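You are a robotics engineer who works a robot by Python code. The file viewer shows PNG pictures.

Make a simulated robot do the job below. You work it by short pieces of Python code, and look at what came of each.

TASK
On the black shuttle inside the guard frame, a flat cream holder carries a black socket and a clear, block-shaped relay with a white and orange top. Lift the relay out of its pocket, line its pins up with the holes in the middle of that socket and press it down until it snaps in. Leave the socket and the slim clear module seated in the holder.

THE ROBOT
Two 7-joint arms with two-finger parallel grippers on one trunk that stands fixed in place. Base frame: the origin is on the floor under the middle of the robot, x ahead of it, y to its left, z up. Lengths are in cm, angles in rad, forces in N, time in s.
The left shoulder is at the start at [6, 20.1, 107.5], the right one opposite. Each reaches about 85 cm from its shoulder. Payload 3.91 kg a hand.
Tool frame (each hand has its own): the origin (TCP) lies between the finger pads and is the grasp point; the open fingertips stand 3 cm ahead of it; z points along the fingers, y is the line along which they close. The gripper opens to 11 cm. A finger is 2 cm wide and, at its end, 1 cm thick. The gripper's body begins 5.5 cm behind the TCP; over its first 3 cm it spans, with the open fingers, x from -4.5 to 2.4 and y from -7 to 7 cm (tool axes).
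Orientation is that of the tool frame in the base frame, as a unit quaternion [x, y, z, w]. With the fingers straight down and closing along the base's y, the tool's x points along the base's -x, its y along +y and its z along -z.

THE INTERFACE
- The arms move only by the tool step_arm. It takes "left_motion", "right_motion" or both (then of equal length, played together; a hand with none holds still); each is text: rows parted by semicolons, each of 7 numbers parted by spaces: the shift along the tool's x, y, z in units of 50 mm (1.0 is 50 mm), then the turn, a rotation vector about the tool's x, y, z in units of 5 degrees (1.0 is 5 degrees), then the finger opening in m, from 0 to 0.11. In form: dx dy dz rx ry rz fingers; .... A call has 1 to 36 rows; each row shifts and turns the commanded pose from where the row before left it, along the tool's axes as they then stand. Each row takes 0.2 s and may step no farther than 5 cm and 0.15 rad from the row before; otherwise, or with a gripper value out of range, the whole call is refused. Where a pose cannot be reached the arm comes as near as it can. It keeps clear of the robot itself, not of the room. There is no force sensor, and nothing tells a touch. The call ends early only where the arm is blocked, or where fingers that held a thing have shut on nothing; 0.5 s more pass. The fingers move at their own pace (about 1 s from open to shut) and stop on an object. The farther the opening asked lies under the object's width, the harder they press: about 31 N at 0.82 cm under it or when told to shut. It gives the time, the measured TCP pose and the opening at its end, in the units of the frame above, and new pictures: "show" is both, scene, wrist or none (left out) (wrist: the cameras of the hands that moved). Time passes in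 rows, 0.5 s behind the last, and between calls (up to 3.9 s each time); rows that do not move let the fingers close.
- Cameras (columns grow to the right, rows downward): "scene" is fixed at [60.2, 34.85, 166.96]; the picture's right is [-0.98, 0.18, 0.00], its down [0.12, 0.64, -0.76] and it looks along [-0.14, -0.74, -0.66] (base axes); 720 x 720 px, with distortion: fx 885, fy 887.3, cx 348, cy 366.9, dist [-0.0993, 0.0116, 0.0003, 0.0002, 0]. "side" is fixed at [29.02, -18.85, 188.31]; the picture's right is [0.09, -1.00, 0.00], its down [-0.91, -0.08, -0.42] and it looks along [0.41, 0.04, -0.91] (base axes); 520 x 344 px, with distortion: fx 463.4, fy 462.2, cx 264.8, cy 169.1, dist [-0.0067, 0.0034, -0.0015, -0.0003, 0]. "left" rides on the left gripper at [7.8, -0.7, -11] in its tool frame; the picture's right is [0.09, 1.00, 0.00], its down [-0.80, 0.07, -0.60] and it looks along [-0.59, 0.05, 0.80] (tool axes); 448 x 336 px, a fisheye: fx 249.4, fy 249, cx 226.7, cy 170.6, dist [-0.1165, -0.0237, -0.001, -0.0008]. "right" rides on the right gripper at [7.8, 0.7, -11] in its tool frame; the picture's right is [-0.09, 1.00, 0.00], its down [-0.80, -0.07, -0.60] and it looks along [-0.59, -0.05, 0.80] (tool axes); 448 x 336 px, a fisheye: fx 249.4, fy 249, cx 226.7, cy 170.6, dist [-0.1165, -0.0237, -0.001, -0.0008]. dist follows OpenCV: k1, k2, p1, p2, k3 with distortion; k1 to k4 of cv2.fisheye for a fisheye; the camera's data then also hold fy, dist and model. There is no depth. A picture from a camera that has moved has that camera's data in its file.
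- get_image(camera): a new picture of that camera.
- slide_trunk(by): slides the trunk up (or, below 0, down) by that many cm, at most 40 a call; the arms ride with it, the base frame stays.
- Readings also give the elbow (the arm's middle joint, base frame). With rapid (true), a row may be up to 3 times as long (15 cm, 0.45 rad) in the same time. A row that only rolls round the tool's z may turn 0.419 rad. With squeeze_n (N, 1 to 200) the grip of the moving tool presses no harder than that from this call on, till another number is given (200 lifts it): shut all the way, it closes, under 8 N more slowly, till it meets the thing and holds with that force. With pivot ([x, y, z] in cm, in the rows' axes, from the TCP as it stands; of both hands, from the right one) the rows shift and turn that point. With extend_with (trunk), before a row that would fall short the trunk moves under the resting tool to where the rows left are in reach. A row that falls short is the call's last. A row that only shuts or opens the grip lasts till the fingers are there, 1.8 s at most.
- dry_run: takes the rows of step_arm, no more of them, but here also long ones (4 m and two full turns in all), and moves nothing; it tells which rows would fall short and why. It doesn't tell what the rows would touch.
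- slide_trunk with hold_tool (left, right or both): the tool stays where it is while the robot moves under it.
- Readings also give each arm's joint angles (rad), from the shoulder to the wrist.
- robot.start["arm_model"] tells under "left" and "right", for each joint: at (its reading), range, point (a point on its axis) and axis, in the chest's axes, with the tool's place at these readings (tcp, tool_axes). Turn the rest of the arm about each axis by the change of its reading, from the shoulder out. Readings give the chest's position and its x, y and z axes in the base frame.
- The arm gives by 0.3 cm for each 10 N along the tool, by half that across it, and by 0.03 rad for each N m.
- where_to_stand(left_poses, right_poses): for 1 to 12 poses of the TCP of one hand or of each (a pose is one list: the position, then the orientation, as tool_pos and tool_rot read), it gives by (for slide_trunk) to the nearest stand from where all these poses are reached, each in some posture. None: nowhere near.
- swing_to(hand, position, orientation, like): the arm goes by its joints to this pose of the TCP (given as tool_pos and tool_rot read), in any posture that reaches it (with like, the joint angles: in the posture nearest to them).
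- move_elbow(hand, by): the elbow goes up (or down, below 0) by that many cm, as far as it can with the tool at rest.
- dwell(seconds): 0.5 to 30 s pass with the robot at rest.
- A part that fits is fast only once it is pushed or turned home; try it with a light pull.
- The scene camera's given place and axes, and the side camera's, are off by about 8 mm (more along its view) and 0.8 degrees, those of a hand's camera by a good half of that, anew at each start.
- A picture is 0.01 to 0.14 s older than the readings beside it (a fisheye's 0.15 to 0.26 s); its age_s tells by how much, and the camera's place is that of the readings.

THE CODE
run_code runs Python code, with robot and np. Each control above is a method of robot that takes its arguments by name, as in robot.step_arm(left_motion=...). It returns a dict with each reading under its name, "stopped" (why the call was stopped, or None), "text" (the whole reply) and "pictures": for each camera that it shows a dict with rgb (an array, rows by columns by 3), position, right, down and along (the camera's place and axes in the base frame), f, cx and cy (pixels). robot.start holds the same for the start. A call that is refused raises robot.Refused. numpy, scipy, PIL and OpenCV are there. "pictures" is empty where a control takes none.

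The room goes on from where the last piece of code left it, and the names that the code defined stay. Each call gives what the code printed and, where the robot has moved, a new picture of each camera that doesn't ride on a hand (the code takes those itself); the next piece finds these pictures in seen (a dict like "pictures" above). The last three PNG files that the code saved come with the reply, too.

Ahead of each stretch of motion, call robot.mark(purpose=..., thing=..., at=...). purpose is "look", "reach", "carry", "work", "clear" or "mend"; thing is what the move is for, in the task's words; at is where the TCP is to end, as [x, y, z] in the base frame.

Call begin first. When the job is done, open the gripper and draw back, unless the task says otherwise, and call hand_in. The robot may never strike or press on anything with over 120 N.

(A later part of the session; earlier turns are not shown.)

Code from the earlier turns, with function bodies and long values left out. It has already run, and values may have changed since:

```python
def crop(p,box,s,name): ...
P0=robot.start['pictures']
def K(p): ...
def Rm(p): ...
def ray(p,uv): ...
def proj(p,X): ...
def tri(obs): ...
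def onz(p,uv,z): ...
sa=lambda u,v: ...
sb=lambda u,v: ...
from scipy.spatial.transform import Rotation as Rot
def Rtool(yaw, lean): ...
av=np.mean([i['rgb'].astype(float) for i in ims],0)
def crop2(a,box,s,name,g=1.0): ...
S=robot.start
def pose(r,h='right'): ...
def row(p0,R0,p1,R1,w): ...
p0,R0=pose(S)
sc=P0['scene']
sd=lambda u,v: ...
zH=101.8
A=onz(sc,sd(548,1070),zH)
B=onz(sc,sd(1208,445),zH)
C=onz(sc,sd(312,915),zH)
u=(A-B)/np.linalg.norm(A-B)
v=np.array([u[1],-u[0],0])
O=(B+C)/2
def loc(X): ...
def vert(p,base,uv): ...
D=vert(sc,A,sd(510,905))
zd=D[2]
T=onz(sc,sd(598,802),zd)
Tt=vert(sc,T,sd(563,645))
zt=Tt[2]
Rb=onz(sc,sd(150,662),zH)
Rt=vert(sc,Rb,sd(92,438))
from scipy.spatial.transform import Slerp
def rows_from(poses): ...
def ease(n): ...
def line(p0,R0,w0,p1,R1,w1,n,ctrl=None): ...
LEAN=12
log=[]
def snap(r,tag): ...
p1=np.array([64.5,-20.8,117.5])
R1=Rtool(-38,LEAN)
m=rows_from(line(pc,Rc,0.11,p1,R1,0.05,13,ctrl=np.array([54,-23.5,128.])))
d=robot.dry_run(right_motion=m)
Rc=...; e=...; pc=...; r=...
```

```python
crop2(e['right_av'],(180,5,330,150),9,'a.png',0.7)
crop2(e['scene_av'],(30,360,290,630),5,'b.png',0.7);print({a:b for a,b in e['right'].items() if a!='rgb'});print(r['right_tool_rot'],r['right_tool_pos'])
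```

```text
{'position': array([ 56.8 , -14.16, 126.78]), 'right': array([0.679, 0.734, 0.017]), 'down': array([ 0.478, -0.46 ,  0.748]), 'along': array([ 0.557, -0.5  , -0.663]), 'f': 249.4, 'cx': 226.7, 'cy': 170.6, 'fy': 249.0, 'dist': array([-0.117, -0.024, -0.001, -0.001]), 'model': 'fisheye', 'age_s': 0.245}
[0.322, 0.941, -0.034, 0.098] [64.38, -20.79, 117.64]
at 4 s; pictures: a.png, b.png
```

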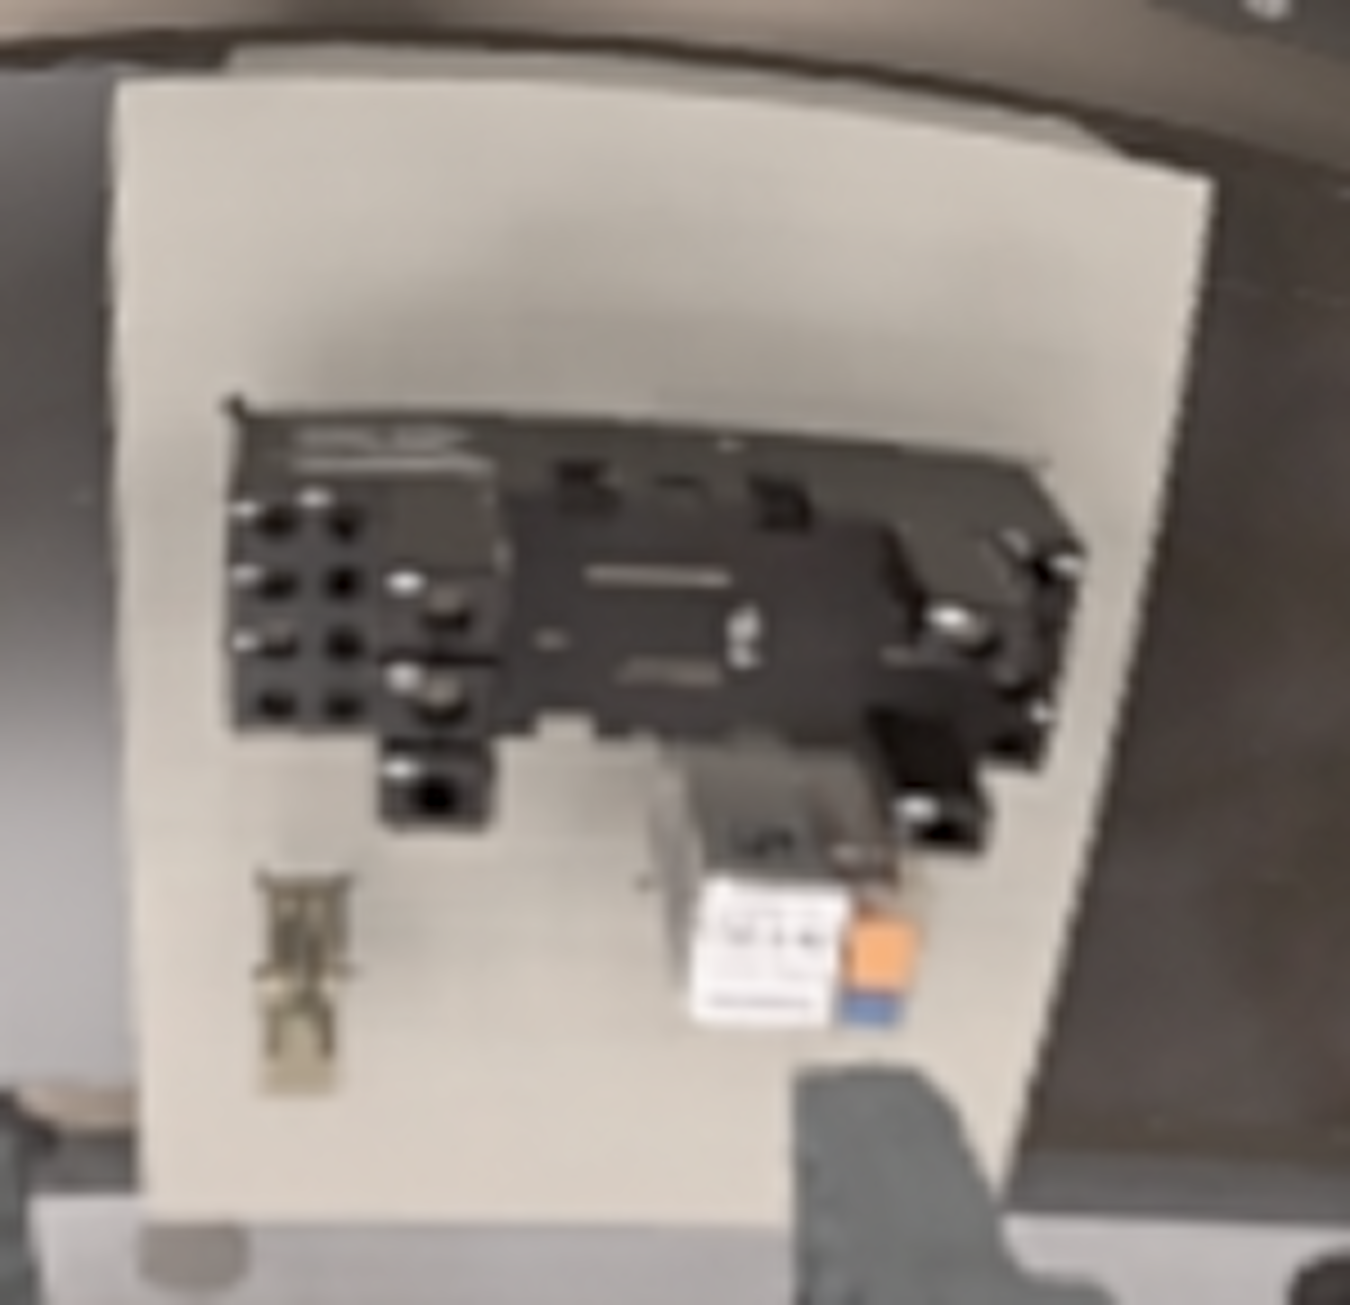

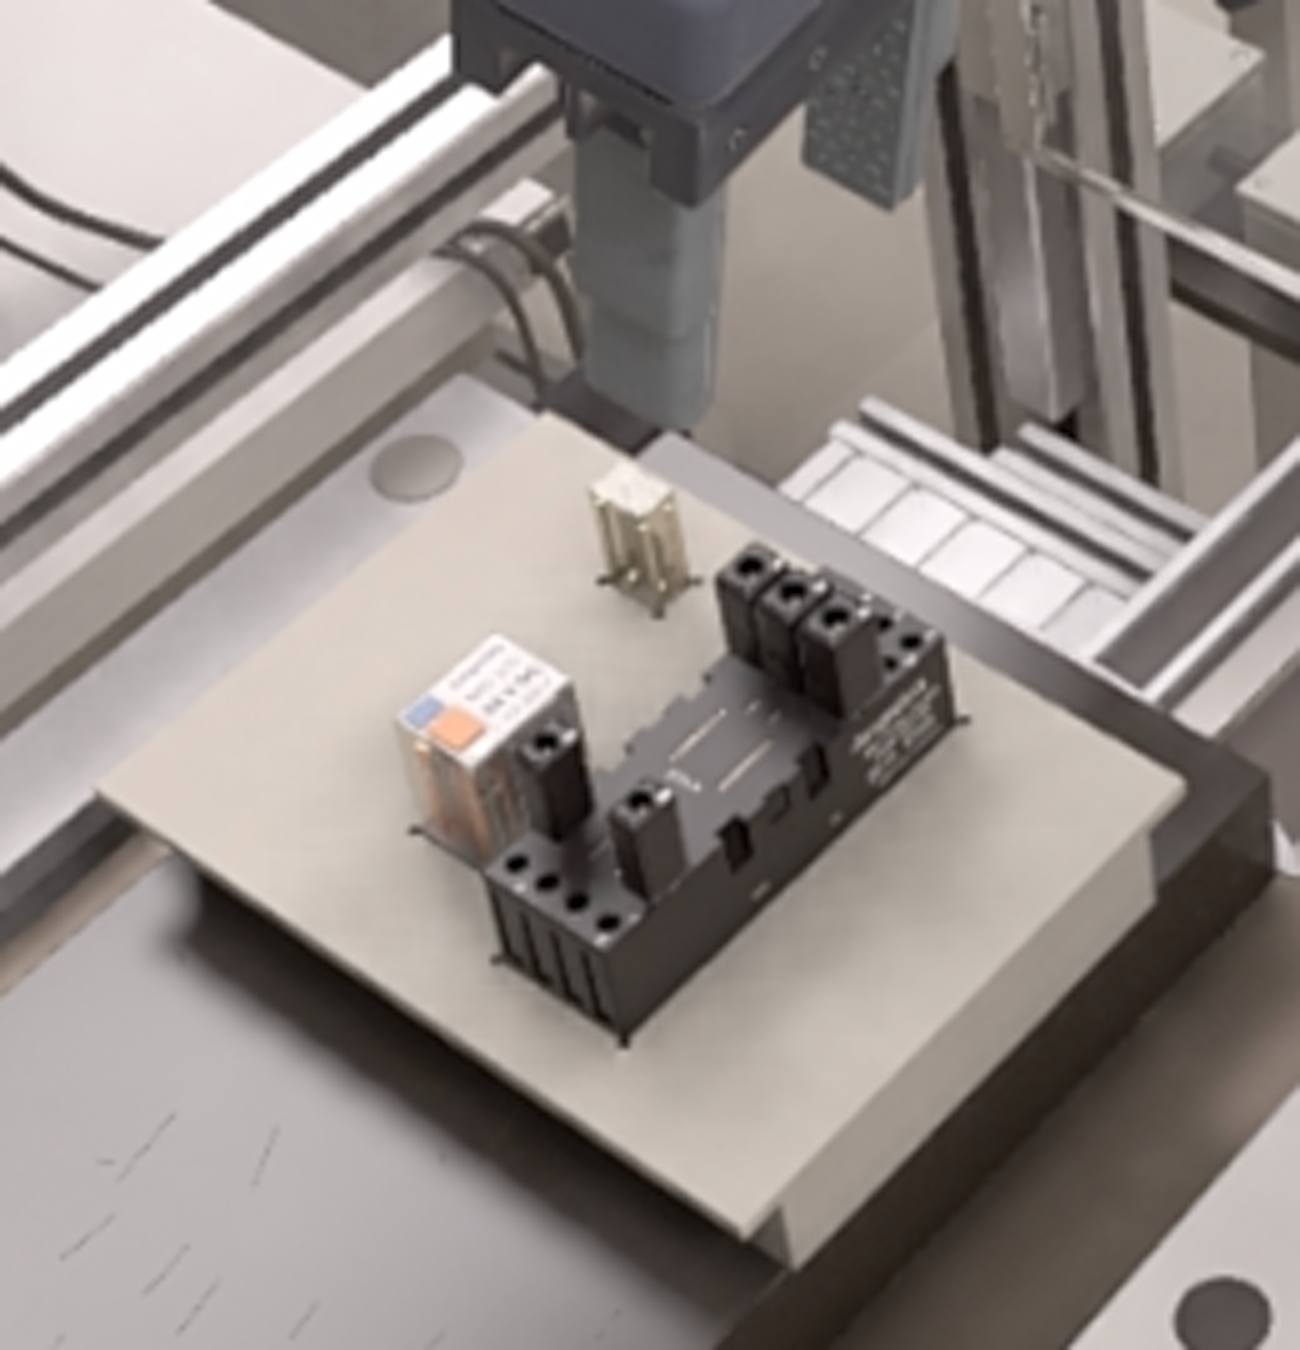

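```python
from scipy.optimize import least_squares
def cv_(x0,y0,s): return lambda a,b:(x0+(a+.5)/s-.5,y0+(b+.5)/s-.5)
# hand camera nominal in tool frame
def orth(M):
    U,_,Vt=np.linalg.svd(M);return U@Vt
Rct=orth((orth(Rm(P0['right']))@pose(S)[1]+orth(Rm(e['right']))@e['R'])/2)
pct=(pose(S)[1].T@(P0['right']['position']-pose(S)[0])+e['R'].T@(e['right']['position']-e['p']))/2
print(Rct,pct)
PR={}  # name:(init,sigma)
def par(n,v,s): PR[n]=(v,s)
for c,st,sr in (('scene',0.8,0.8),('side',0.8,0.8),('hand',0.35,0.45)):
    for i in range(3): par(f'{c}t{i}',0,st);par(f'{c}r{i}',0,np.radians(sr))
for n,val in dict(Ox=O[0],Oy=O[1],Oz=zH).items(): par(n,val,5)
par('yaw',np.radians(44.5),0.2)
for n,val in dict(hu0=-6,hu1=6,hv0=-6,hv1=10.5,L=4.5,W=1.5,zd=2.45,zt=4.6,tu1=2.75,tv1=1.15,tu0=-2.43,tv0=1.08,du0=-4,du1=-3.3,dv1=1.08,dv0=0.36,du2=4,sa=0.61,sb=-0.85,sv=0.61,ru0=0.7,ru1=3.3,rv0=2.9,rv1=4.85,rz=3.2,ou=2.9,ov=3.8,oz=3.3,bu=2.9,bv=4.5,mu0=-4.3,mu1=-3.2,mv0=5.1,mv1=6.5,Lp=4.6,Wp=1.6,sy1=5,sy0=3,sz1=-6,sz0=-6.5,cu=-1.24,cvv=0.26).items(): par(n,val,3)
par('fx',0.95,0.1);par('fz',3.0,0.03);par('sx',2.45,0.1);par('fo',0,0.05)
PT=dict(h00=('hu0','hv0',0),h01=('hu0','hv1',0),h10=('hu1','hv0',0),h11=('hu1','hv1',0),
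 t1=('tu1','tv1','zt'),t2=('tu1','-tv1','zt'),t3=('tu0','tv0','zt'),t4=('tu0',0,'zt'),t5=('tu0','-tv0','zt'),
 s1a=('sa','sv','zd'),s1b=('sb','sv','zd'),s2a=('sa','-sv','zd'),s2b=('sb','-sv','zd'),c1=('cu','cvv','zd'),c2=('cu','-cvv','zd'),
 r00=('ru0','rv0','rz'),r01=('ru0','rv1','rz'),r10=('ru1','rv0','rz'),r11=('ru1','rv1','rz'),org=('ou','ov','oz'),blu=('bu','bv','rz'),
 m00=('mu0','mv0',0),m10=('mu1','mv0',0),m11=('mu1','mv1',0),m01=('mu0','mv1',0),p00=('-Lp','-Wp',0),p10=('Lp','-Wp',0),p11=('Lp','Wp',0),
 k00=('-L','-W','zd'),k10=('L','-W','zd'),k11=('L','W','zd'),k01=('-L','W','zd'))
for i,vv in enumerate(('-dv1','-dv0','dv0','dv1')):
    PT[f'a{i}']=('du0',vv,'zd');PT[f'b{i}']=('du1',vv,'zd');PT[f'e{i}']=('du2',vv,'zd')
TP=dict(fm=lambda q,w:(q['fx'],-w/2-q['fo'],q['fz']),fp=lambda q,w:(q['fx'],w/2+q['fo'],q['fz']),fm2=lambda q,w:(-q['fx'],-w/2-q['fo'],q['fz']),
 sm1=lambda q,w:(q['sx'],-q['sy1'],q['sz1']),sm0=lambda q,w:(q['sx'],-q['sy0'],q['sz0']),sp0=lambda q,w:(q['sx'],q['sy0'],q['sz0']),sp1=lambda q,w:(q['sx'],q['sy1'],q['sz1']))
POS={}
def addpose(tag,p,R,w):
    POS[tag]=(p,R,w)
    for i in range(3): par(f'{tag}t{i}',0,0.04);par(f'{tag}r{i}',0,0.002)
addpose('start',*pose(S),11.0);addpose('way',e['p'],e['R'],e['w'])
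OB=[]
def ob(cam,tag,f,sig,**k):
    for n,uv in k.items(): OB.append((cam,tag,n,np.array(f(*uv)),sig))
def val(q,a): return a if not isinstance(a,str) else (-q[a[1:]] if a[0]=='-' else q[a])
def v3(q,n): return np.array([q[n+str(i)] for i in range(3)])
def Lf(q): return np.array([q['Ox'],q['Oy'],q['Oz']]),Rot.from_euler('z',q['yaw']).as_matrix()
def tp(q,tag):
    p,R,w=POS[tag];return p+v3(q,tag+'t'),Rot.from_rotvec(v3(q,tag+'r')).as_matrix()@R,w
def handcam(q,p,R):
    c=dict(P0['right']);M=Rct@Rot.from_rotvec(v3(q,'handr')).as_matrix()@R.T;c['position']=p+R@(pct+v3(q,'handt'));c['right'],c['down'],c['along']=M;return c
def cam(q,name,tag=None):
    if name=='hand': return handcam(q,*tp(q,tag)[:2])
    c=dict(P0[name]);M=orth(Rm(c))@Rot.from_rotvec(v3(q,name+'r')).as_matrix();c['position']=c['position']+v3(q,name+'t');c['right'],c['down'],c['along']=M;return c
def world(q,n,tag=None):
    if n in PT:
        o,Rl=Lf(q);return o+Rl@np.array([val(q,a) for a in PT[n]])
    p,R,w=tp(q,tag);return p+R@np.array(TP[n](q,w))
def solve(show=1.0):
    names=list(PR);x0=np.array([PR[n][0] for n in names],float);sg=np.array([PR[n][1] for n in names])
    groups={}
    for o in OB: groups.setdefault((o[0],o[1]),[]).append(o)
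    def res(x,raw=False):
        q=dict(zip(names,x));out=[];rw=[]
        for (c,t),os in groups.items():
            d=proj(cam(q,c,t),[world(q,o[2],t) for o in os]).reshape(-1,2)-np.array([o[3] for o in os])
            out.append((d/np.array([o[4] for o in os])[:,None]).ravel());rw+=list(zip(os,d))
        return rw if raw else np.concatenate(out+[(x-x0)/sg])
    s=least_squares(res,x0,x_scale=np.minimum(sg,0.3),loss='soft_l1',f_scale=2.0,max_nfev=30)
    for o,d in res(s.x,True):
        if np.linalg.norm(d)>show: print('  res',o[:3],d)
    cov=np.linalg.inv(s.jac.T@s.jac)
    return dict(zip(names,s.x)),dict(zip(names,np.sqrt(np.diag(cov))))
f5=cv_(30,360,5);f9=cv_(180,5,9);f3=cv_(0,0,3)
ob('scene','way',f5,0.6,h01=(547,413),h11=(97,792),h10=(745,1228),h00=(1186,783),fm2=(803,165),fm=(890,210),sp1=(738,138),sp0=(820,58))
ob('scene','start',sd,0.4,t1=(390,485),t2=(580,602),t3=(797,133),t4=(885,186),t5=(970,236),s1a=(640,520),s1b=(750,420),s2a=(738,582),s2b=(843,482),c1=(805,412),c2=(848,435),a0=(1122,285),e0=(516,845),e1=(454,804),e2=(394,764),e3=(334,726),
   r11=(92,438),r01=(292,268),r00=(440,355),r10=(243,532),org=(212,453),blu=(148,423),m00=(695,162),m10=(618,225),m11=(508,162),p00=(1226,441),p10=(548,1083),p11=(294,918),k10=(510,905),k00=(1185,272),k11=(272,742))
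ob('side','start',sb,0.6,h01=(997,445),h11=(634,86),h10=(80,510),h00=(440,903),org=(508,297),blu=(537,274),r01=(612,332),r00=(547,388))
ob('hand','way',f9,0.6,h00=(117,90),h10=(1213,186),h01=(143,1222),h11=(1000,1222),t3=(435,797),t4=(440,703),t5=(447,612),t1=(938,828),t2=(968,635),a0=(277,523),a1=(275,583),a2=(275,645),a3=(275,705),b0=(345,523),b1=(342,583),b2=(342,645),b3=(342,705),s2a=(730,580),s2b=(588,573),s1a=(722,677),r00=(703,878),r01=(691,1023),org=(880,953),blu=(872,1009),m00=(262,877),m10=(352,877),m11=(350,972),p00=(234,404),k01=(228,732),k11=(1043,773))
ob('hand','way',f3,0.8,fm=(548,388),fp=(806,372),sm1=(245,715),sm0=(395,728),sp0=(932,703),sp1=(1113,667))
ob('hand','start',f3,0.8,fm=(414,410),fp=(940,365),h00=(880,537))
Q,SG=solve()
def rep(ns): print({n:(round(float(Q[n]),3),round(float(SG[n]),3)) for n in ns})
rep([n for n in Q if not n.startswith(('way','start'))]);print(np.degrees(Q['yaw']))
print((world(Q,'r00')+world(Q,'r11'))/2)
```

```text
[[-0.089  0.996  0.002]
 [-0.8   -0.07  -0.596]
 [-0.594 -0.054  0.803]] [  8.031   0.701 -11.064]
  res ('scene', 'way', 'h10') [-1.082 -0.203]
  res ('scene', 'way', 'h00') [-0.596 -1.408]
  res ('scene', 'start', 'r11') [-9.007  3.143]
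  res ('scene', 'start', 'r01') [ 0.579 -5.354]
  res ('scene', 'start', 'r00') [ 0.746 -4.94 ]
  res ('scene', 'start', 'r10') [-9.095  3.404]
  res ('scene', 'start', 'blu') [1.088 0.062]
  res ('scene', 'start', 'm11') [4.609 2.815]
  res ('scene', 'start', 'p00') [ 0.261 -1.148]
  res ('side', 'start', 'h01') [1.048 3.26 ]
  res ('side', 'start', 'h11') [2.197 1.927]
  res ('side', 'start', 'h00') [-1.137  1.203]
  res ('side', 'start', 'org') [-3.735 -0.942]
  res ('side', 'start', 'blu') [-2.455  0.361]
  res ('hand', 'way', 'h01') [ 1.541 -1.525]
  res ('hand', 'way', 's1a') [-1.029 -0.192]
  res ('hand', 'way', 'r00') [2.815 3.021]
  res ('hand', 'way', 'r01') [1.932 2.622]
  res ('hand', 'way', 'org') [10.817  0.087]
  res ('hand', 'way', 'blu') [ 7.365 -0.684]
  res ('hand', 'way', 'm11') [ 0.119 -4.444]
  res ('hand', 'way', 'k11') [-1.18  -0.222]
  res ('hand', 'way', 'fm') [0.322 1.467]
  res ('hand', 'start', 'fm') [ 1.493 -0.231]
  res ('hand', 'start', 'h00') [-1.503 -1.257]
{'scenet0': (-0.502, 0.402), 'scener0': (0.006, 0.004), 'scenet1': (1.515, 0.504), 'scener1': (0.012, 0.005), 'scenet2': (1.13, 0.524), 'scener2': (-0.006, 0.005), 'sidet0': (-0.088, 0.704), 'sider0': (0.016, 0.008), 'sidet1': (0.16, 0.706), 'sider1': (0.02, 0.008), 'sidet2': (0.635, 0.724), 'sider2': (-0.017, 0.01), 'handt0': (-0.333, 0.094), 'handr0': (0.0, 0.003), 'handt1': (0.075, 0.04), 'handr1': (0.016, 0.005), 'handt2': (0.863, 0.137), 'handr2': (-0.008, 0.004), 'Ox': (67.231, 0.097), 'Oy': (-19.645, 0.097), 'Oz': (101.813, 0.21), 'yaw': (0.783, 0.005), 'hu0': (-5.996, 0.067), 'hu1': (6.52, 0.07), 'hv0': (6.191, 0.069), 'hv1': (-11.005, 0.114), 'L': (4.612, 0.047), 'W': (-1.566, 0.029), 'zd': (2.393, 0.051), 'zt': (4.569, 0.069), 'tu1': (2.837, 0.042), 'tv1': (-1.204, 0.029), 'tu0':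 (-2.456, 0.038), 'tv0': (-1.113, 0.028), 'du0': (-4.128, 0.047), 'du1': (-3.399, 0.047), 'dv1': (-1.18, 0.024), 'dv0': (-0.395, 0.025), 'du2': (4.1, 0.047), 'sa': (0.696, 0.034), 'sb': (-0.809, 0.035), 'sv': (-0.629, 0.022), 'ru0': (0.82, 0.08), 'ru1': (4.634, 0.391), 'rv0': (-2.535, 0.116), 'rv1': (-4.521, 0.121), 'rz': (4.301, 0.245), 'ou': (3.563, 0.212), 'ov': (-2.644, 0.34), 'oz': (4.797, 0.428), 'bu': (3.403, 0.129), 'bv': (-3.722, 0.208), 'mu0': (-4.334, 0.061), 'mu1': (-3.226, 0.051), 'mv0': (-5.133, 0.064), 'mv1': (-6.04, 0.409), 'Lp': (4.752, 0.05), 'Wp': (-1.674, 0.033), 'sy1': (4.567, 0.067), 'sy0': (2.503, 0.04), 'sz1': (-6.382, 0.109), 'sz0': (-6.388, 0.109), 'cu': (-1.232, 0.038), 'cvv': (-0.271, 0.034), 'fx': (0.933, 0.034), 'fz': (3.003, 0.03), 'sx': (2.44, 0.064), 'fo': (0.027, 0.039)}
44.84025750285931
[ 71.652 -20.223 106.113]
at 4 s; pictures: none, as the robot has not moved
```

```python
def Lf(q): return np.array([q['Ox'],q['Oy'],q['Oz']]),Rot.from_euler('z',q['yaw']).as_matrix()@np.diag([1,-1,1.])
def addpose(tag,p,R,w):
    POS[tag]=(p,R,w)
    for i in range(3): par(f'{tag}t{i}',0,0.07);par(f'{tag}r{i}',0,0.002)
addpose('start',*pose(S),11.0);addpose('way',e['p'],e['R'],e['w'])
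pct=np.array([7.9,0.7,-11.])
Q,SG=solve()
rep([n for n in Q if not n.startswith(('way','start'))]);print(np.degrees(Q['yaw']))
print((world(Q,'r00')+world(Q,'r11'))/2)
```

```text
res ('hand', 'way', 'h01') [ 1.181 -1.204]
  res ('hand', 'way', 'fm') [-0.289  1.496]
  res ('hand', 'start', 'fm') [ 1.106 -0.301]
{'scenet0': (0.073, 0.372), 'scener0': (0.004, 0.003), 'scenet1': (0.523, 0.416), 'scener1': (-0.002, 0.004), 'scenet2': (0.483, 0.44), 'scener2': (-0.009, 0.005), 'sidet0': (0.536, 0.667), 'sider0': (-0.003, 0.007), 'sidet1': (-0.288, 0.662), 'sider1': (0.013, 0.007), 'sidet2': (0.021, 0.622), 'sider2': (0.012, 0.007), 'handt0': (-0.272, 0.09), 'handr0': (0.002, 0.002), 'handt1': (0.051, 0.037), 'handr1': (0.008, 0.004), 'handt2': (0.661, 0.133), 'handr2': (-0.005, 0.003), 'Ox': (66.885, 0.109), 'Oy': (-19.338, 0.107), 'Oz': (102.287, 0.193), 'yaw': (0.787, 0.004), 'hu0': (-5.958, 0.056), 'hu1': (6.335, 0.059), 'hv0': (-6.031, 0.058), 'hv1': (10.811, 0.095), 'L': (4.535, 0.04), 'W': (1.514, 0.027), 'zd': (2.469, 0.042), 'zt': (4.626, 0.059), 'tu1': (2.809, 0.038), 'tv1': (1.168, 0.028), 'tu0': (-2.384, 0.033), 'tv0': (1.081, 0.027), 'du0': (-4.062, 0.041), 'du1': (-3.354, 0.042), 'dv1': (1.141, 0.022), 'dv0': (0.383, 0.023), 'du2': (4.043, 0.04), 'sa': (0.687, 0.031), 'sb': (-0.786, 0.032), 'sv': (0.61, 0.021), 'ru0': (0.718, 0.037), 'ru1': (3.285, 0.049), 'rv0': (2.934, 0.056), 'rv1': (4.885, 0.065), 'rz': (3.192, 0.069), 'ou': (2.832, 0.049), 'ov': (3.742, 0.077), 'oz': (3.301, 0.098), 'bu': (2.871, 0.046), 'bv': (4.59, 0.066), 'mu0': (-4.323, 0.054), 'mu1': (-3.228, 0.043), 'mv0': (5.08, 0.055), 'mv1': (6.589, 0.071), 'Lp': (4.65, 0.041), 'Wp': (1.615, 0.028), 'sy1': (4.59, 0.063), 'sy0': (2.518, 0.038), 'sz1': (-6.45, 0.11), 'sz0': (-6.455, 0.11), 'cu': (-1.19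, 0.036), 'cvv': (0.263, 0.032), 'fx': (0.938, 0.033), 'fz': (2.996, 0.03), 'sx': (2.377, 0.064), 'fo': (0.065, 0.042)}
45.092727161926014
[ 71.067 -20.68  105.479]
at 4 s; pictures: none, as the robot has not moved
```

```python
LEAN=16
Rg=Rtool(np.degrees(Q['yaw'])-90,LEAN)
top=(world(Q,'r00')+world(Q,'r11'))/2
p2=top+np.array([0,0,1.5])-3*Rg[:,2]
m=rows_from(line(pc,Rc,0.05,p2,Rg,0.042,7,ctrl=p2+np.array([-1.5,0,3.5])))
d=robot.dry_run(right_motion=m);print(d['text'],p2)
if 'every row' in d['text']:
    robot.mark(purpose='reach',thing='relay',at=[float(a) for a in p2])
    r=robot.step_arm(right_motion=m);print(r['text']);pc,Rc=p2,Rg
    e=snap(r,'pre');crop2(e['right_av'],(100,0,330,170),6,'a.png',0.7);crop2(e['scene_av'],(80,420,240,580),8,'b.png',0.7)
    print(e['p']-pc,np.degrees(Rot.from_matrix(e['R']@Rc.T).as_rotvec()))
```

```text
every row is in reach [ 70.482 -20.096 109.863]
t: 6.8
left_tool_pos: [37.69, 0.81, 128.8]
left_tool_rot: [0.0, 1.0, 0.0, -0.001]
left_width: 11.01
left_joint angles: [-0.829, 0.391, -0.087, 1.321, -0.223, 1.67, 0.749]
left_elbow: [14.74, 21.87, 146.03]
right_tool_pos: [70.44, -20.1, 110.14]
right_tool_rot: [0.377, 0.915, -0.053, 0.13]
right_width: 4.21
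right_joint angles: [-0.176, 1.066, -0.068, 0.581, -0.518, 1.382, 0.963]
right_elbow: [35.03, -20.74, 131.02]
right joints allow a turn about the tool's z of: [2.094, -4.014]
trunk travel left (down, up): [-57.9, 1.1]
chest position: [0.26, 0.03, 113.46]
chest axes: [[1.0, 0.0, -0.0023], [0.0, 1.0, 0.0002], [0.0023, -0.0002, 1.0]]
[-0.042 -0.004  0.277] [-0.063 -0.147  0.13 ]
at 7 s; pictures: scene, side, a.png, b.png
```

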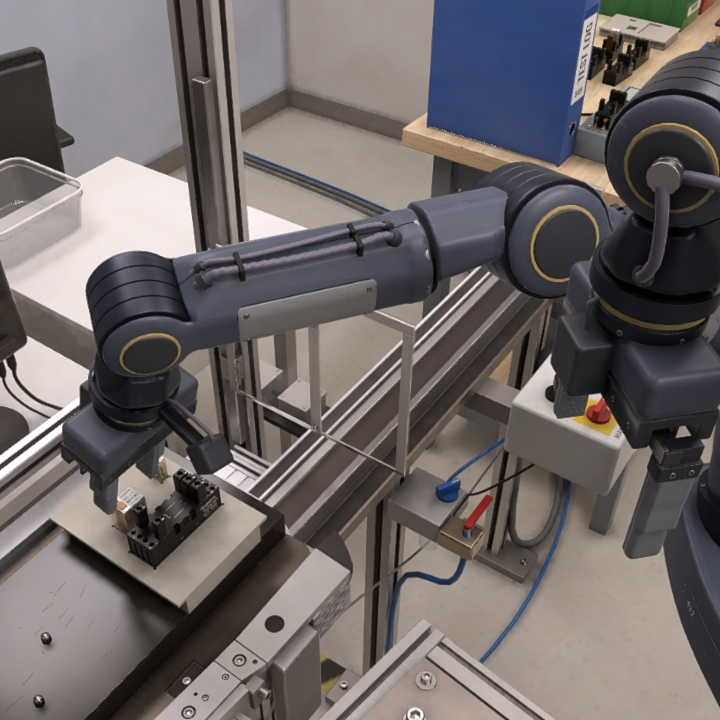

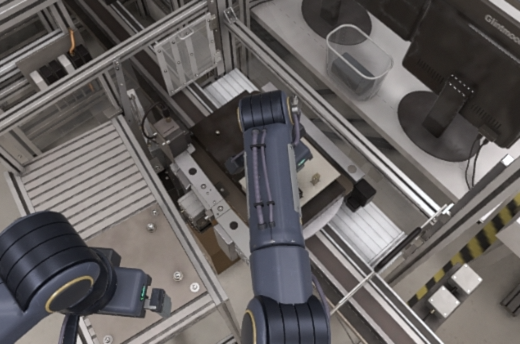

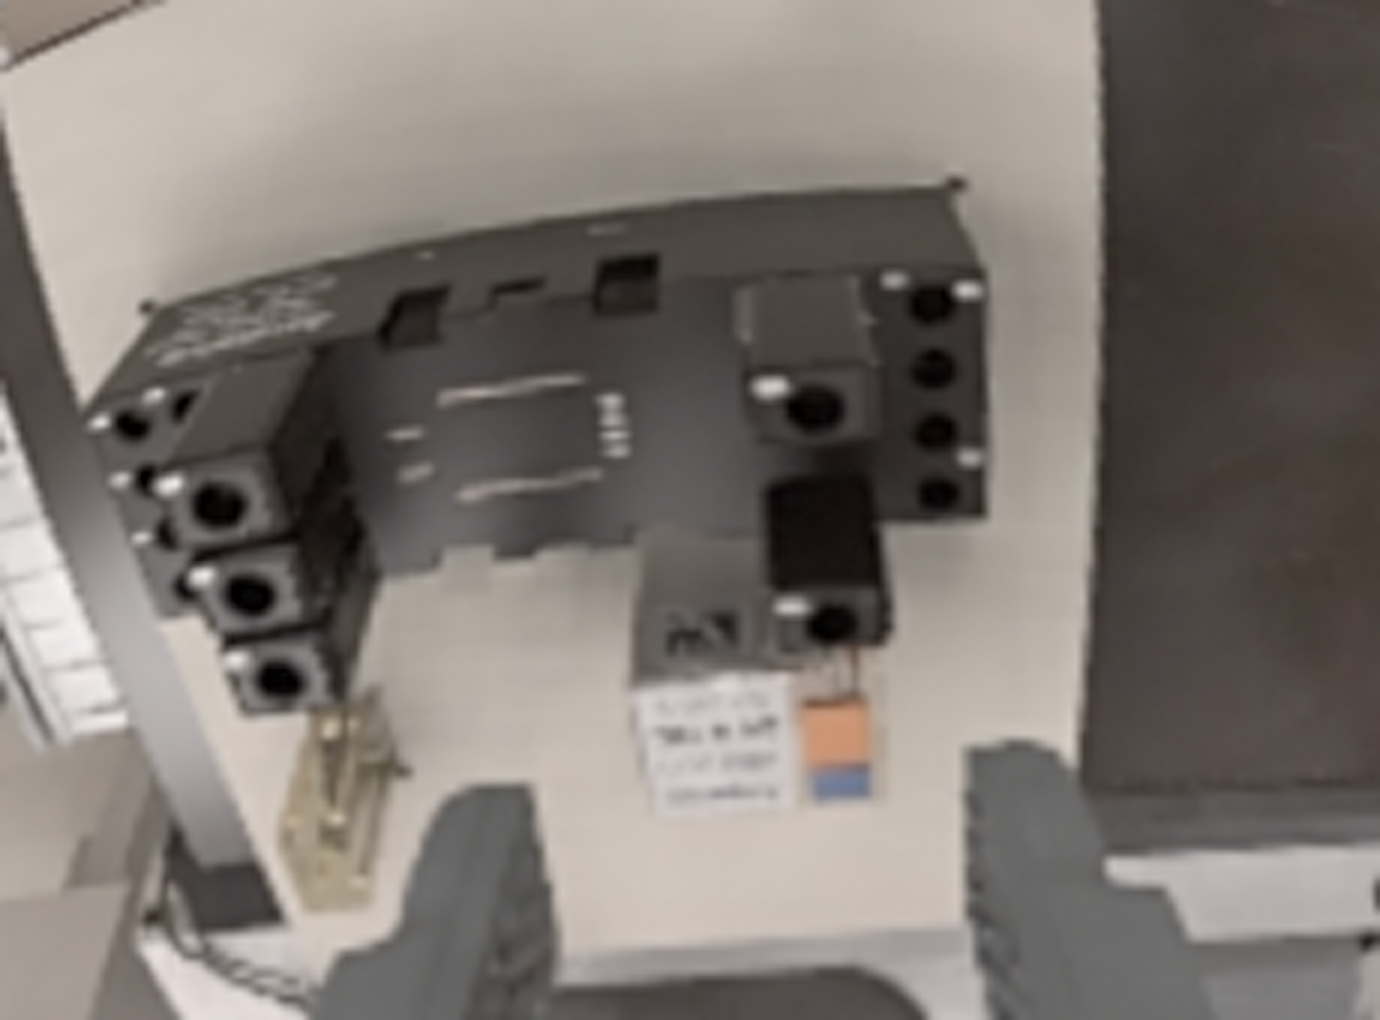

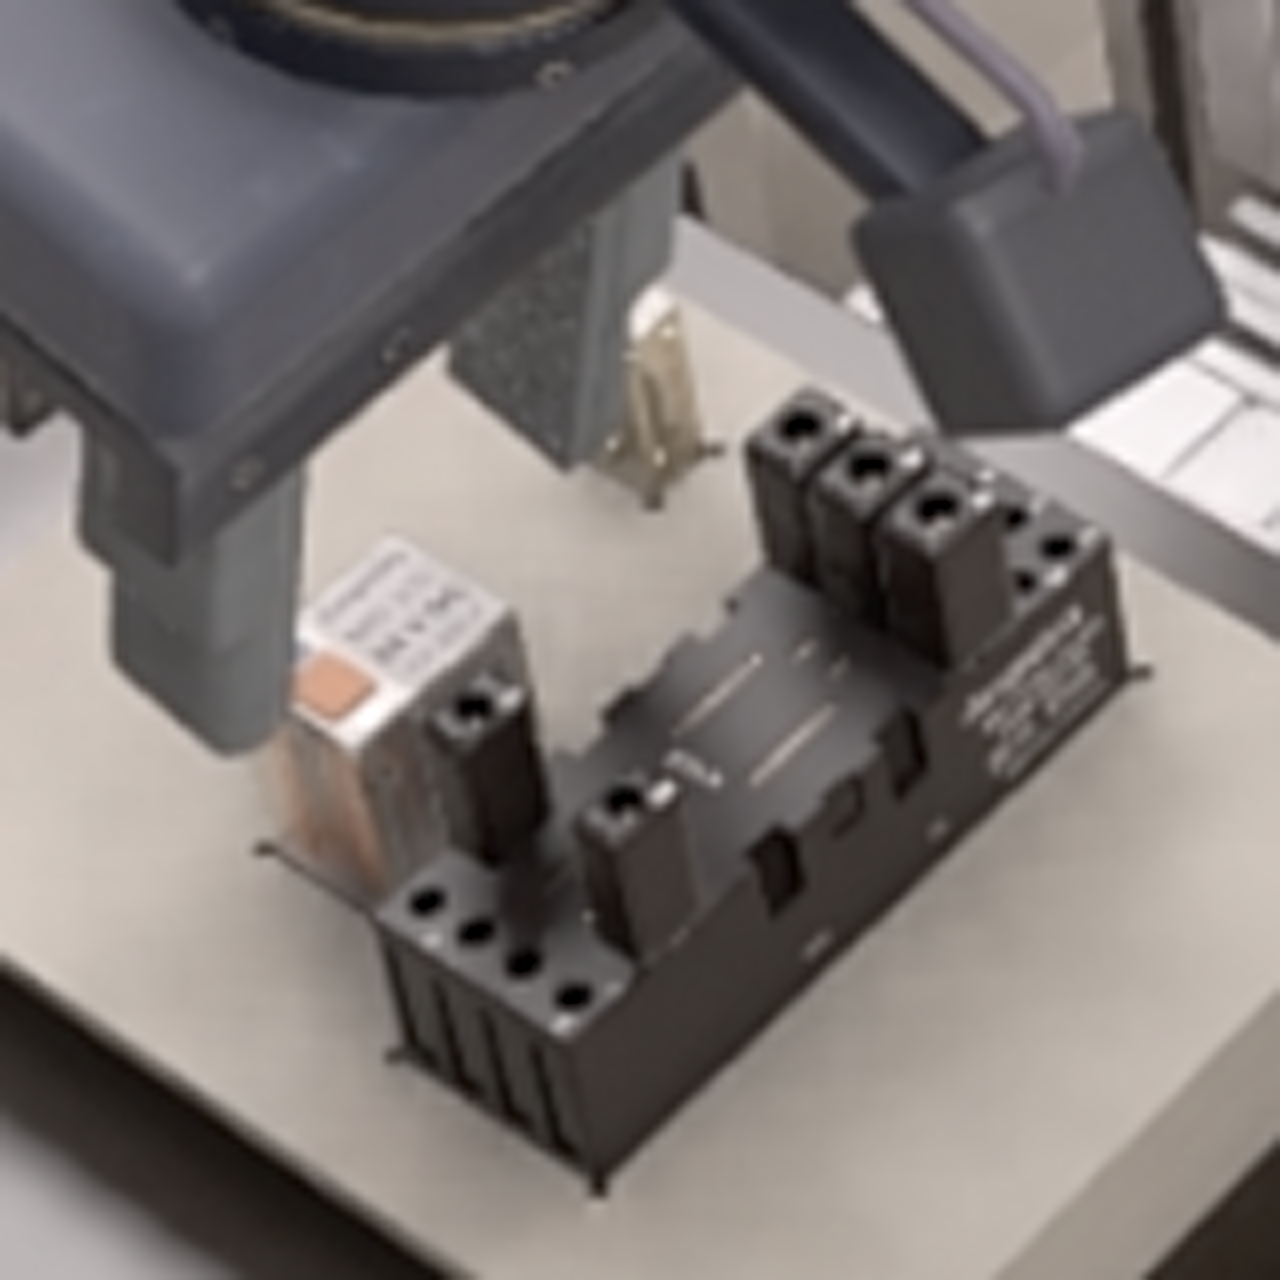

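```python
addpose('pre',e['p'],e['R'],e['w'])
f6=cv_(100,0,6);f8=cv_(80,420,8)
ob('hand','pre',f6,0.5,t1=(830,622),t2=(816,407),t3=(280,679),t4=(250,593),t5=(220,502),e0=(932,302),e1=(934,368),e2=(936,431),e3=(938,493),a0=(132,424),s2a=(584,379),s2b=(439,399),s1a=(602,474),s1b=(458,495),c2=(406,434),c1=(415,472),p00=(148,305),p10=(956,184),k11=(987,517),k10=(986,268),r00=(632,685),r01=(652,815),org=(835,733),blu=(839,783),m11=(403,770))
ob('hand','pre',f6,0.8,fm=(528,785),fp=(968,748))
ob('scene','pre',f8,0.6,fm2=(447,372),fm=(567,472),sp1=(247,472),sp0=(398,346))
Q,SG=solve()
rep([n for n in Q if not n.startswith(('start'))]);print(np.degrees(Q['yaw']))
top=(world(Q,'r00')+world(Q,'r11'))/2;print(top)
def L_(X): o,Rl=Lf(Q);return (np.array(X)-o)@Rl
def W_(x): o,Rl=Lf(Q);return np.array(x)@Rl.T+o
p,R,w=tp(Q,'pre');print('tip',L_(p+3*R[:,2]),'top',L_(top))
cs=cam(Q,'scene');print('dogbone',L_(onz(cs,f8(264,848),Q['Oz'])),L_(onz(cs,f8(370,912),Q['Oz'])))
ch=cam(Q,'hand','pre')
for uv in [(885,800),(885,660),(632,685),(652,815),(797,808),(787,673)]: print(L_(onz(ch,f6(*uv),Q['Oz']+Q['rz'])))
for uv in [(382,347),(442,340),(595,315),(660,310),(445,552),(495,545),(588,540),(632,528)]: print('notch',L_(onz(ch,f6(*uv),Q['Oz']+Q['zd'])))
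crop2(e['right_av'],(150,40,270,150),11,'a.png',0.8);
```

```text
res ('hand', 'way', 'h00') [-0.357 -1.359]
  res ('hand', 'way', 'h10') [ 0.204 -1.074]
  res ('hand', 'way', 'h01') [ 0.864 -0.834]
  res ('hand', 'way', 'h11') [-0.706  0.962]
  res ('hand', 'way', 't2') [1.049 0.422]
  res ('hand', 'way', 'fm') [-1.38   1.802]
  res ('hand', 'start', 'h00') [-0.607  0.997]
  res ('scene', 'pre', 'fm2') [-0.946  0.783]
  res ('scene', 'pre', 'fm') [-1.19   0.387]
{'scenet0': (0.061, 0.332), 'scener0': (0.006, 0.003), 'scenet1': (0.88, 0.374), 'scener1': (-0.0, 0.004), 'scenet2': (0.662, 0.398), 'scener2': (-0.008, 0.004), 'sidet0': (0.439, 0.657), 'sider0': (-0.004, 0.007), 'sidet1': (-0.295, 0.663), 'sider1': (0.014, 0.007), 'sidet2': (0.15, 0.616), 'sider2': (0.014, 0.006), 'handt0': (-0.293, 0.073), 'handr0': (0.005, 0.002), 'handt1': (0.025, 0.034), 'handr1': (0.008, 0.004), 'handt2': (0.751, 0.121), 'handr2': (-0.004, 0.003), 'Ox': (66.959, 0.077), 'Oy': (-19.289, 0.082), 'Oz': (102.378, 0.144), 'yaw': (0.785, 0.004), 'hu0': (-5.98, 0.052), 'hu1': (6.33, 0.053), 'hv0': (-6.042, 0.055), 'hv1': (10.849, 0.085), 'L': (4.558, 0.034), 'W': (1.526, 0.021), 'zd': (2.475, 0.038), 'zt': (4.619, 0.05), 'tu1': (2.8, 0.03), 'tv1': (1.172, 0.019), 'tu0': (-2.425, 0.027), 'tv0': (1.08, 0.019), 'du0': (-4.086, 0.035), 'du1': (-3.371, 0.039), 'dv1': (1.15, 0.017), 'dv0': (0.383, 0.017), 'du2': (4.051, 0.032), 'sa': (0.67, 0.022), 'sb': (-0.809, 0.024), 'sv': (0.603, 0.014), 'ru0': (0.678, 0.027), 'ru1': (3.262, 0.045), 'rv0': (2.963, 0.05), 'rv1': (4.934, 0.058), 'rz': (3.15, 0.06), 'ou': (2.805, 0.034), 'ov': (3.782, 0.069), 'oz': (3.263, 0.082), 'bu': (2.83, 0.035), 'bv': (4.648, 0.058), 'mu0': (-4.339, 0.05), 'mu1': (-3.251, 0.038), 'mv0': (5.099, 0.051), 'mv1': (6.614, 0.06),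 'Lp': (4.667, 0.034), 'Wp': (1.622, 0.024), 'sy1': (4.549, 0.047), 'sy0': (2.489, 0.03), 'sz1': (-6.4, 0.105), 'sz0': (-6.408, 0.104), 'cu': (-1.211, 0.025), 'cvv': (0.252, 0.021), 'fx': (0.937, 0.027), 'fz': (2.995, 0.03), 'sx': (2.4, 0.058), 'fo': (0.086, 0.036), 'wayt0': (0.004, 0.053), 'wayr0': (-0.0, 0.002), 'wayt1': (0.01, 0.053), 'wayr1': (0.002, 0.002), 'wayt2': (0.06, 0.066), 'wayr2': (-0.002, 0.002), 'pret0': (-0.039, 0.057), 'prer0': (0.001, 0.002), 'pret1': (0.012, 0.055), 'prer1': (-0.002, 0.002), 'pret2': (-0.095, 0.071), 'prer2': (0.001, 0.002)}
45.00021497034055
[ 71.143 -20.688 105.528]
tip [1.882 3.835 4.785] top [1.97  3.948 3.15 ]
dogbone [3.422 5.085 0.   ] [3.366 3.362 0.   ]
[3.329 4.992 3.15 ]
[3.386 2.878 3.15 ]
[0.688 2.934 3.15 ]
[0.635 4.931 3.15 ]
[2.309 5.017 3.15 ]
[2.34  2.962 3.15 ]
notch [-1.237 -1.345  2.475]
notch [-0.634 -1.296  2.475]
notch [ 0.869 -1.313  2.475]
notch [ 1.485 -1.281  2.475]
notch [-1.121  1.318  2.475]
notch [-0.573  1.321  2.475]
notch [0.409 1.412 2.475]
notch [0.885 1.322 2.475]
at 7 s; pictures: a.png
```

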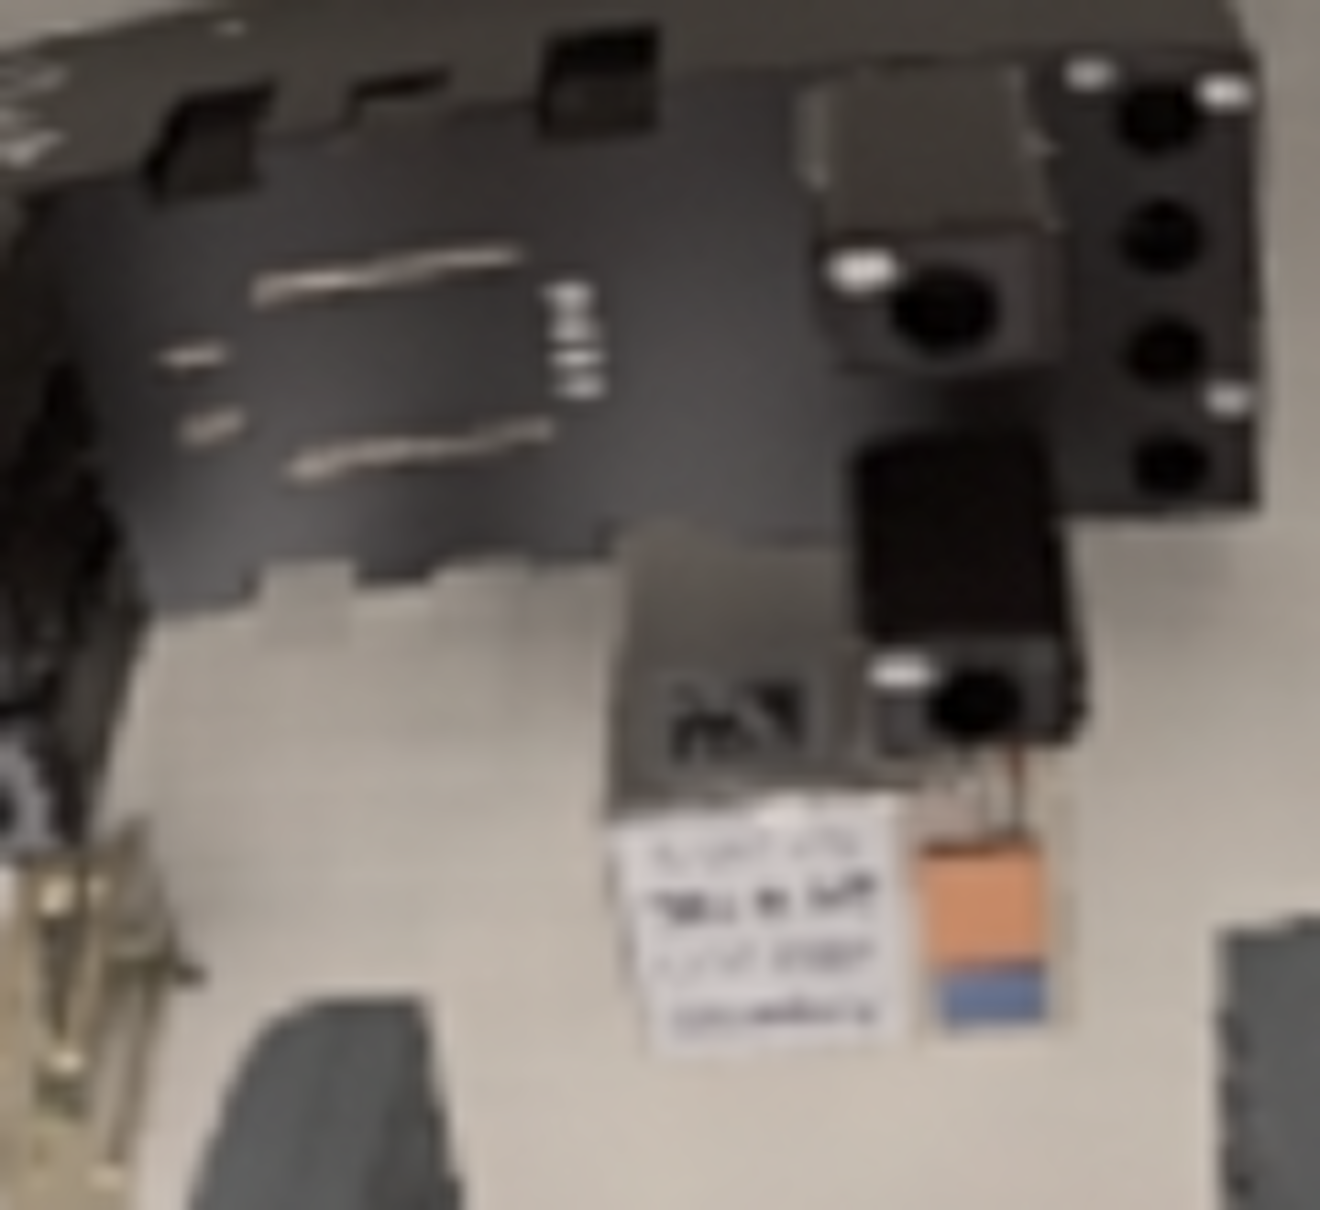

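```python
def dW(d): return Lf(Q)[1]@np.array(d,float)
def go(p1,R1,w0,w1,n,purpose,thing='relay',ctrl=None,**k):
    global pc,Rc,r
    m=rows_from(line(pc,Rc,w0,p1,R1,w1,n,ctrl))
    d=robot.dry_run(right_motion=m)
    assert 'every row' in d['text'],d['text']
    robot.mark(purpose=purpose,thing=thing,at=[float(a) for a in p1])
    r=robot.step_arm(right_motion=m,**k);pc,Rc=p1,R1
    print('stopped',r['stopped'],'pos',r['right_tool_pos'],'err',pose(r)[0]-pc,np.degrees(Rot.from_matrix(pose(r)[1]@Rc.T).as_rotvec()),'w',r['right_width'],r['right_joint angles'])
    return r
go(pc+dW([0.09,0.25,-2.55]),Rtool(-45.1,LEAN),0.042,0.042,4,'reach')
e=snap(r,'low');crop2(e['right_av'],(100,0,330,170),6,'a.png',0.7);crop2(e['scene_av'],(80,420,240,580),8,'b.png',0.7)
print(L_(e['p']+3*e['R'][:,2]))
```

```text
stopped None pos [70.48, -20.2, 107.65] err [-0.242  0.01   0.337] [-0.048 -0.153  0.218] w 4.21 [-0.162, 1.084, -0.073, 0.62, -0.518, 1.325, 0.979]
[1.851 3.968 2.39 ]
at 8 s; pictures: scene, side, a.png, b.png
```

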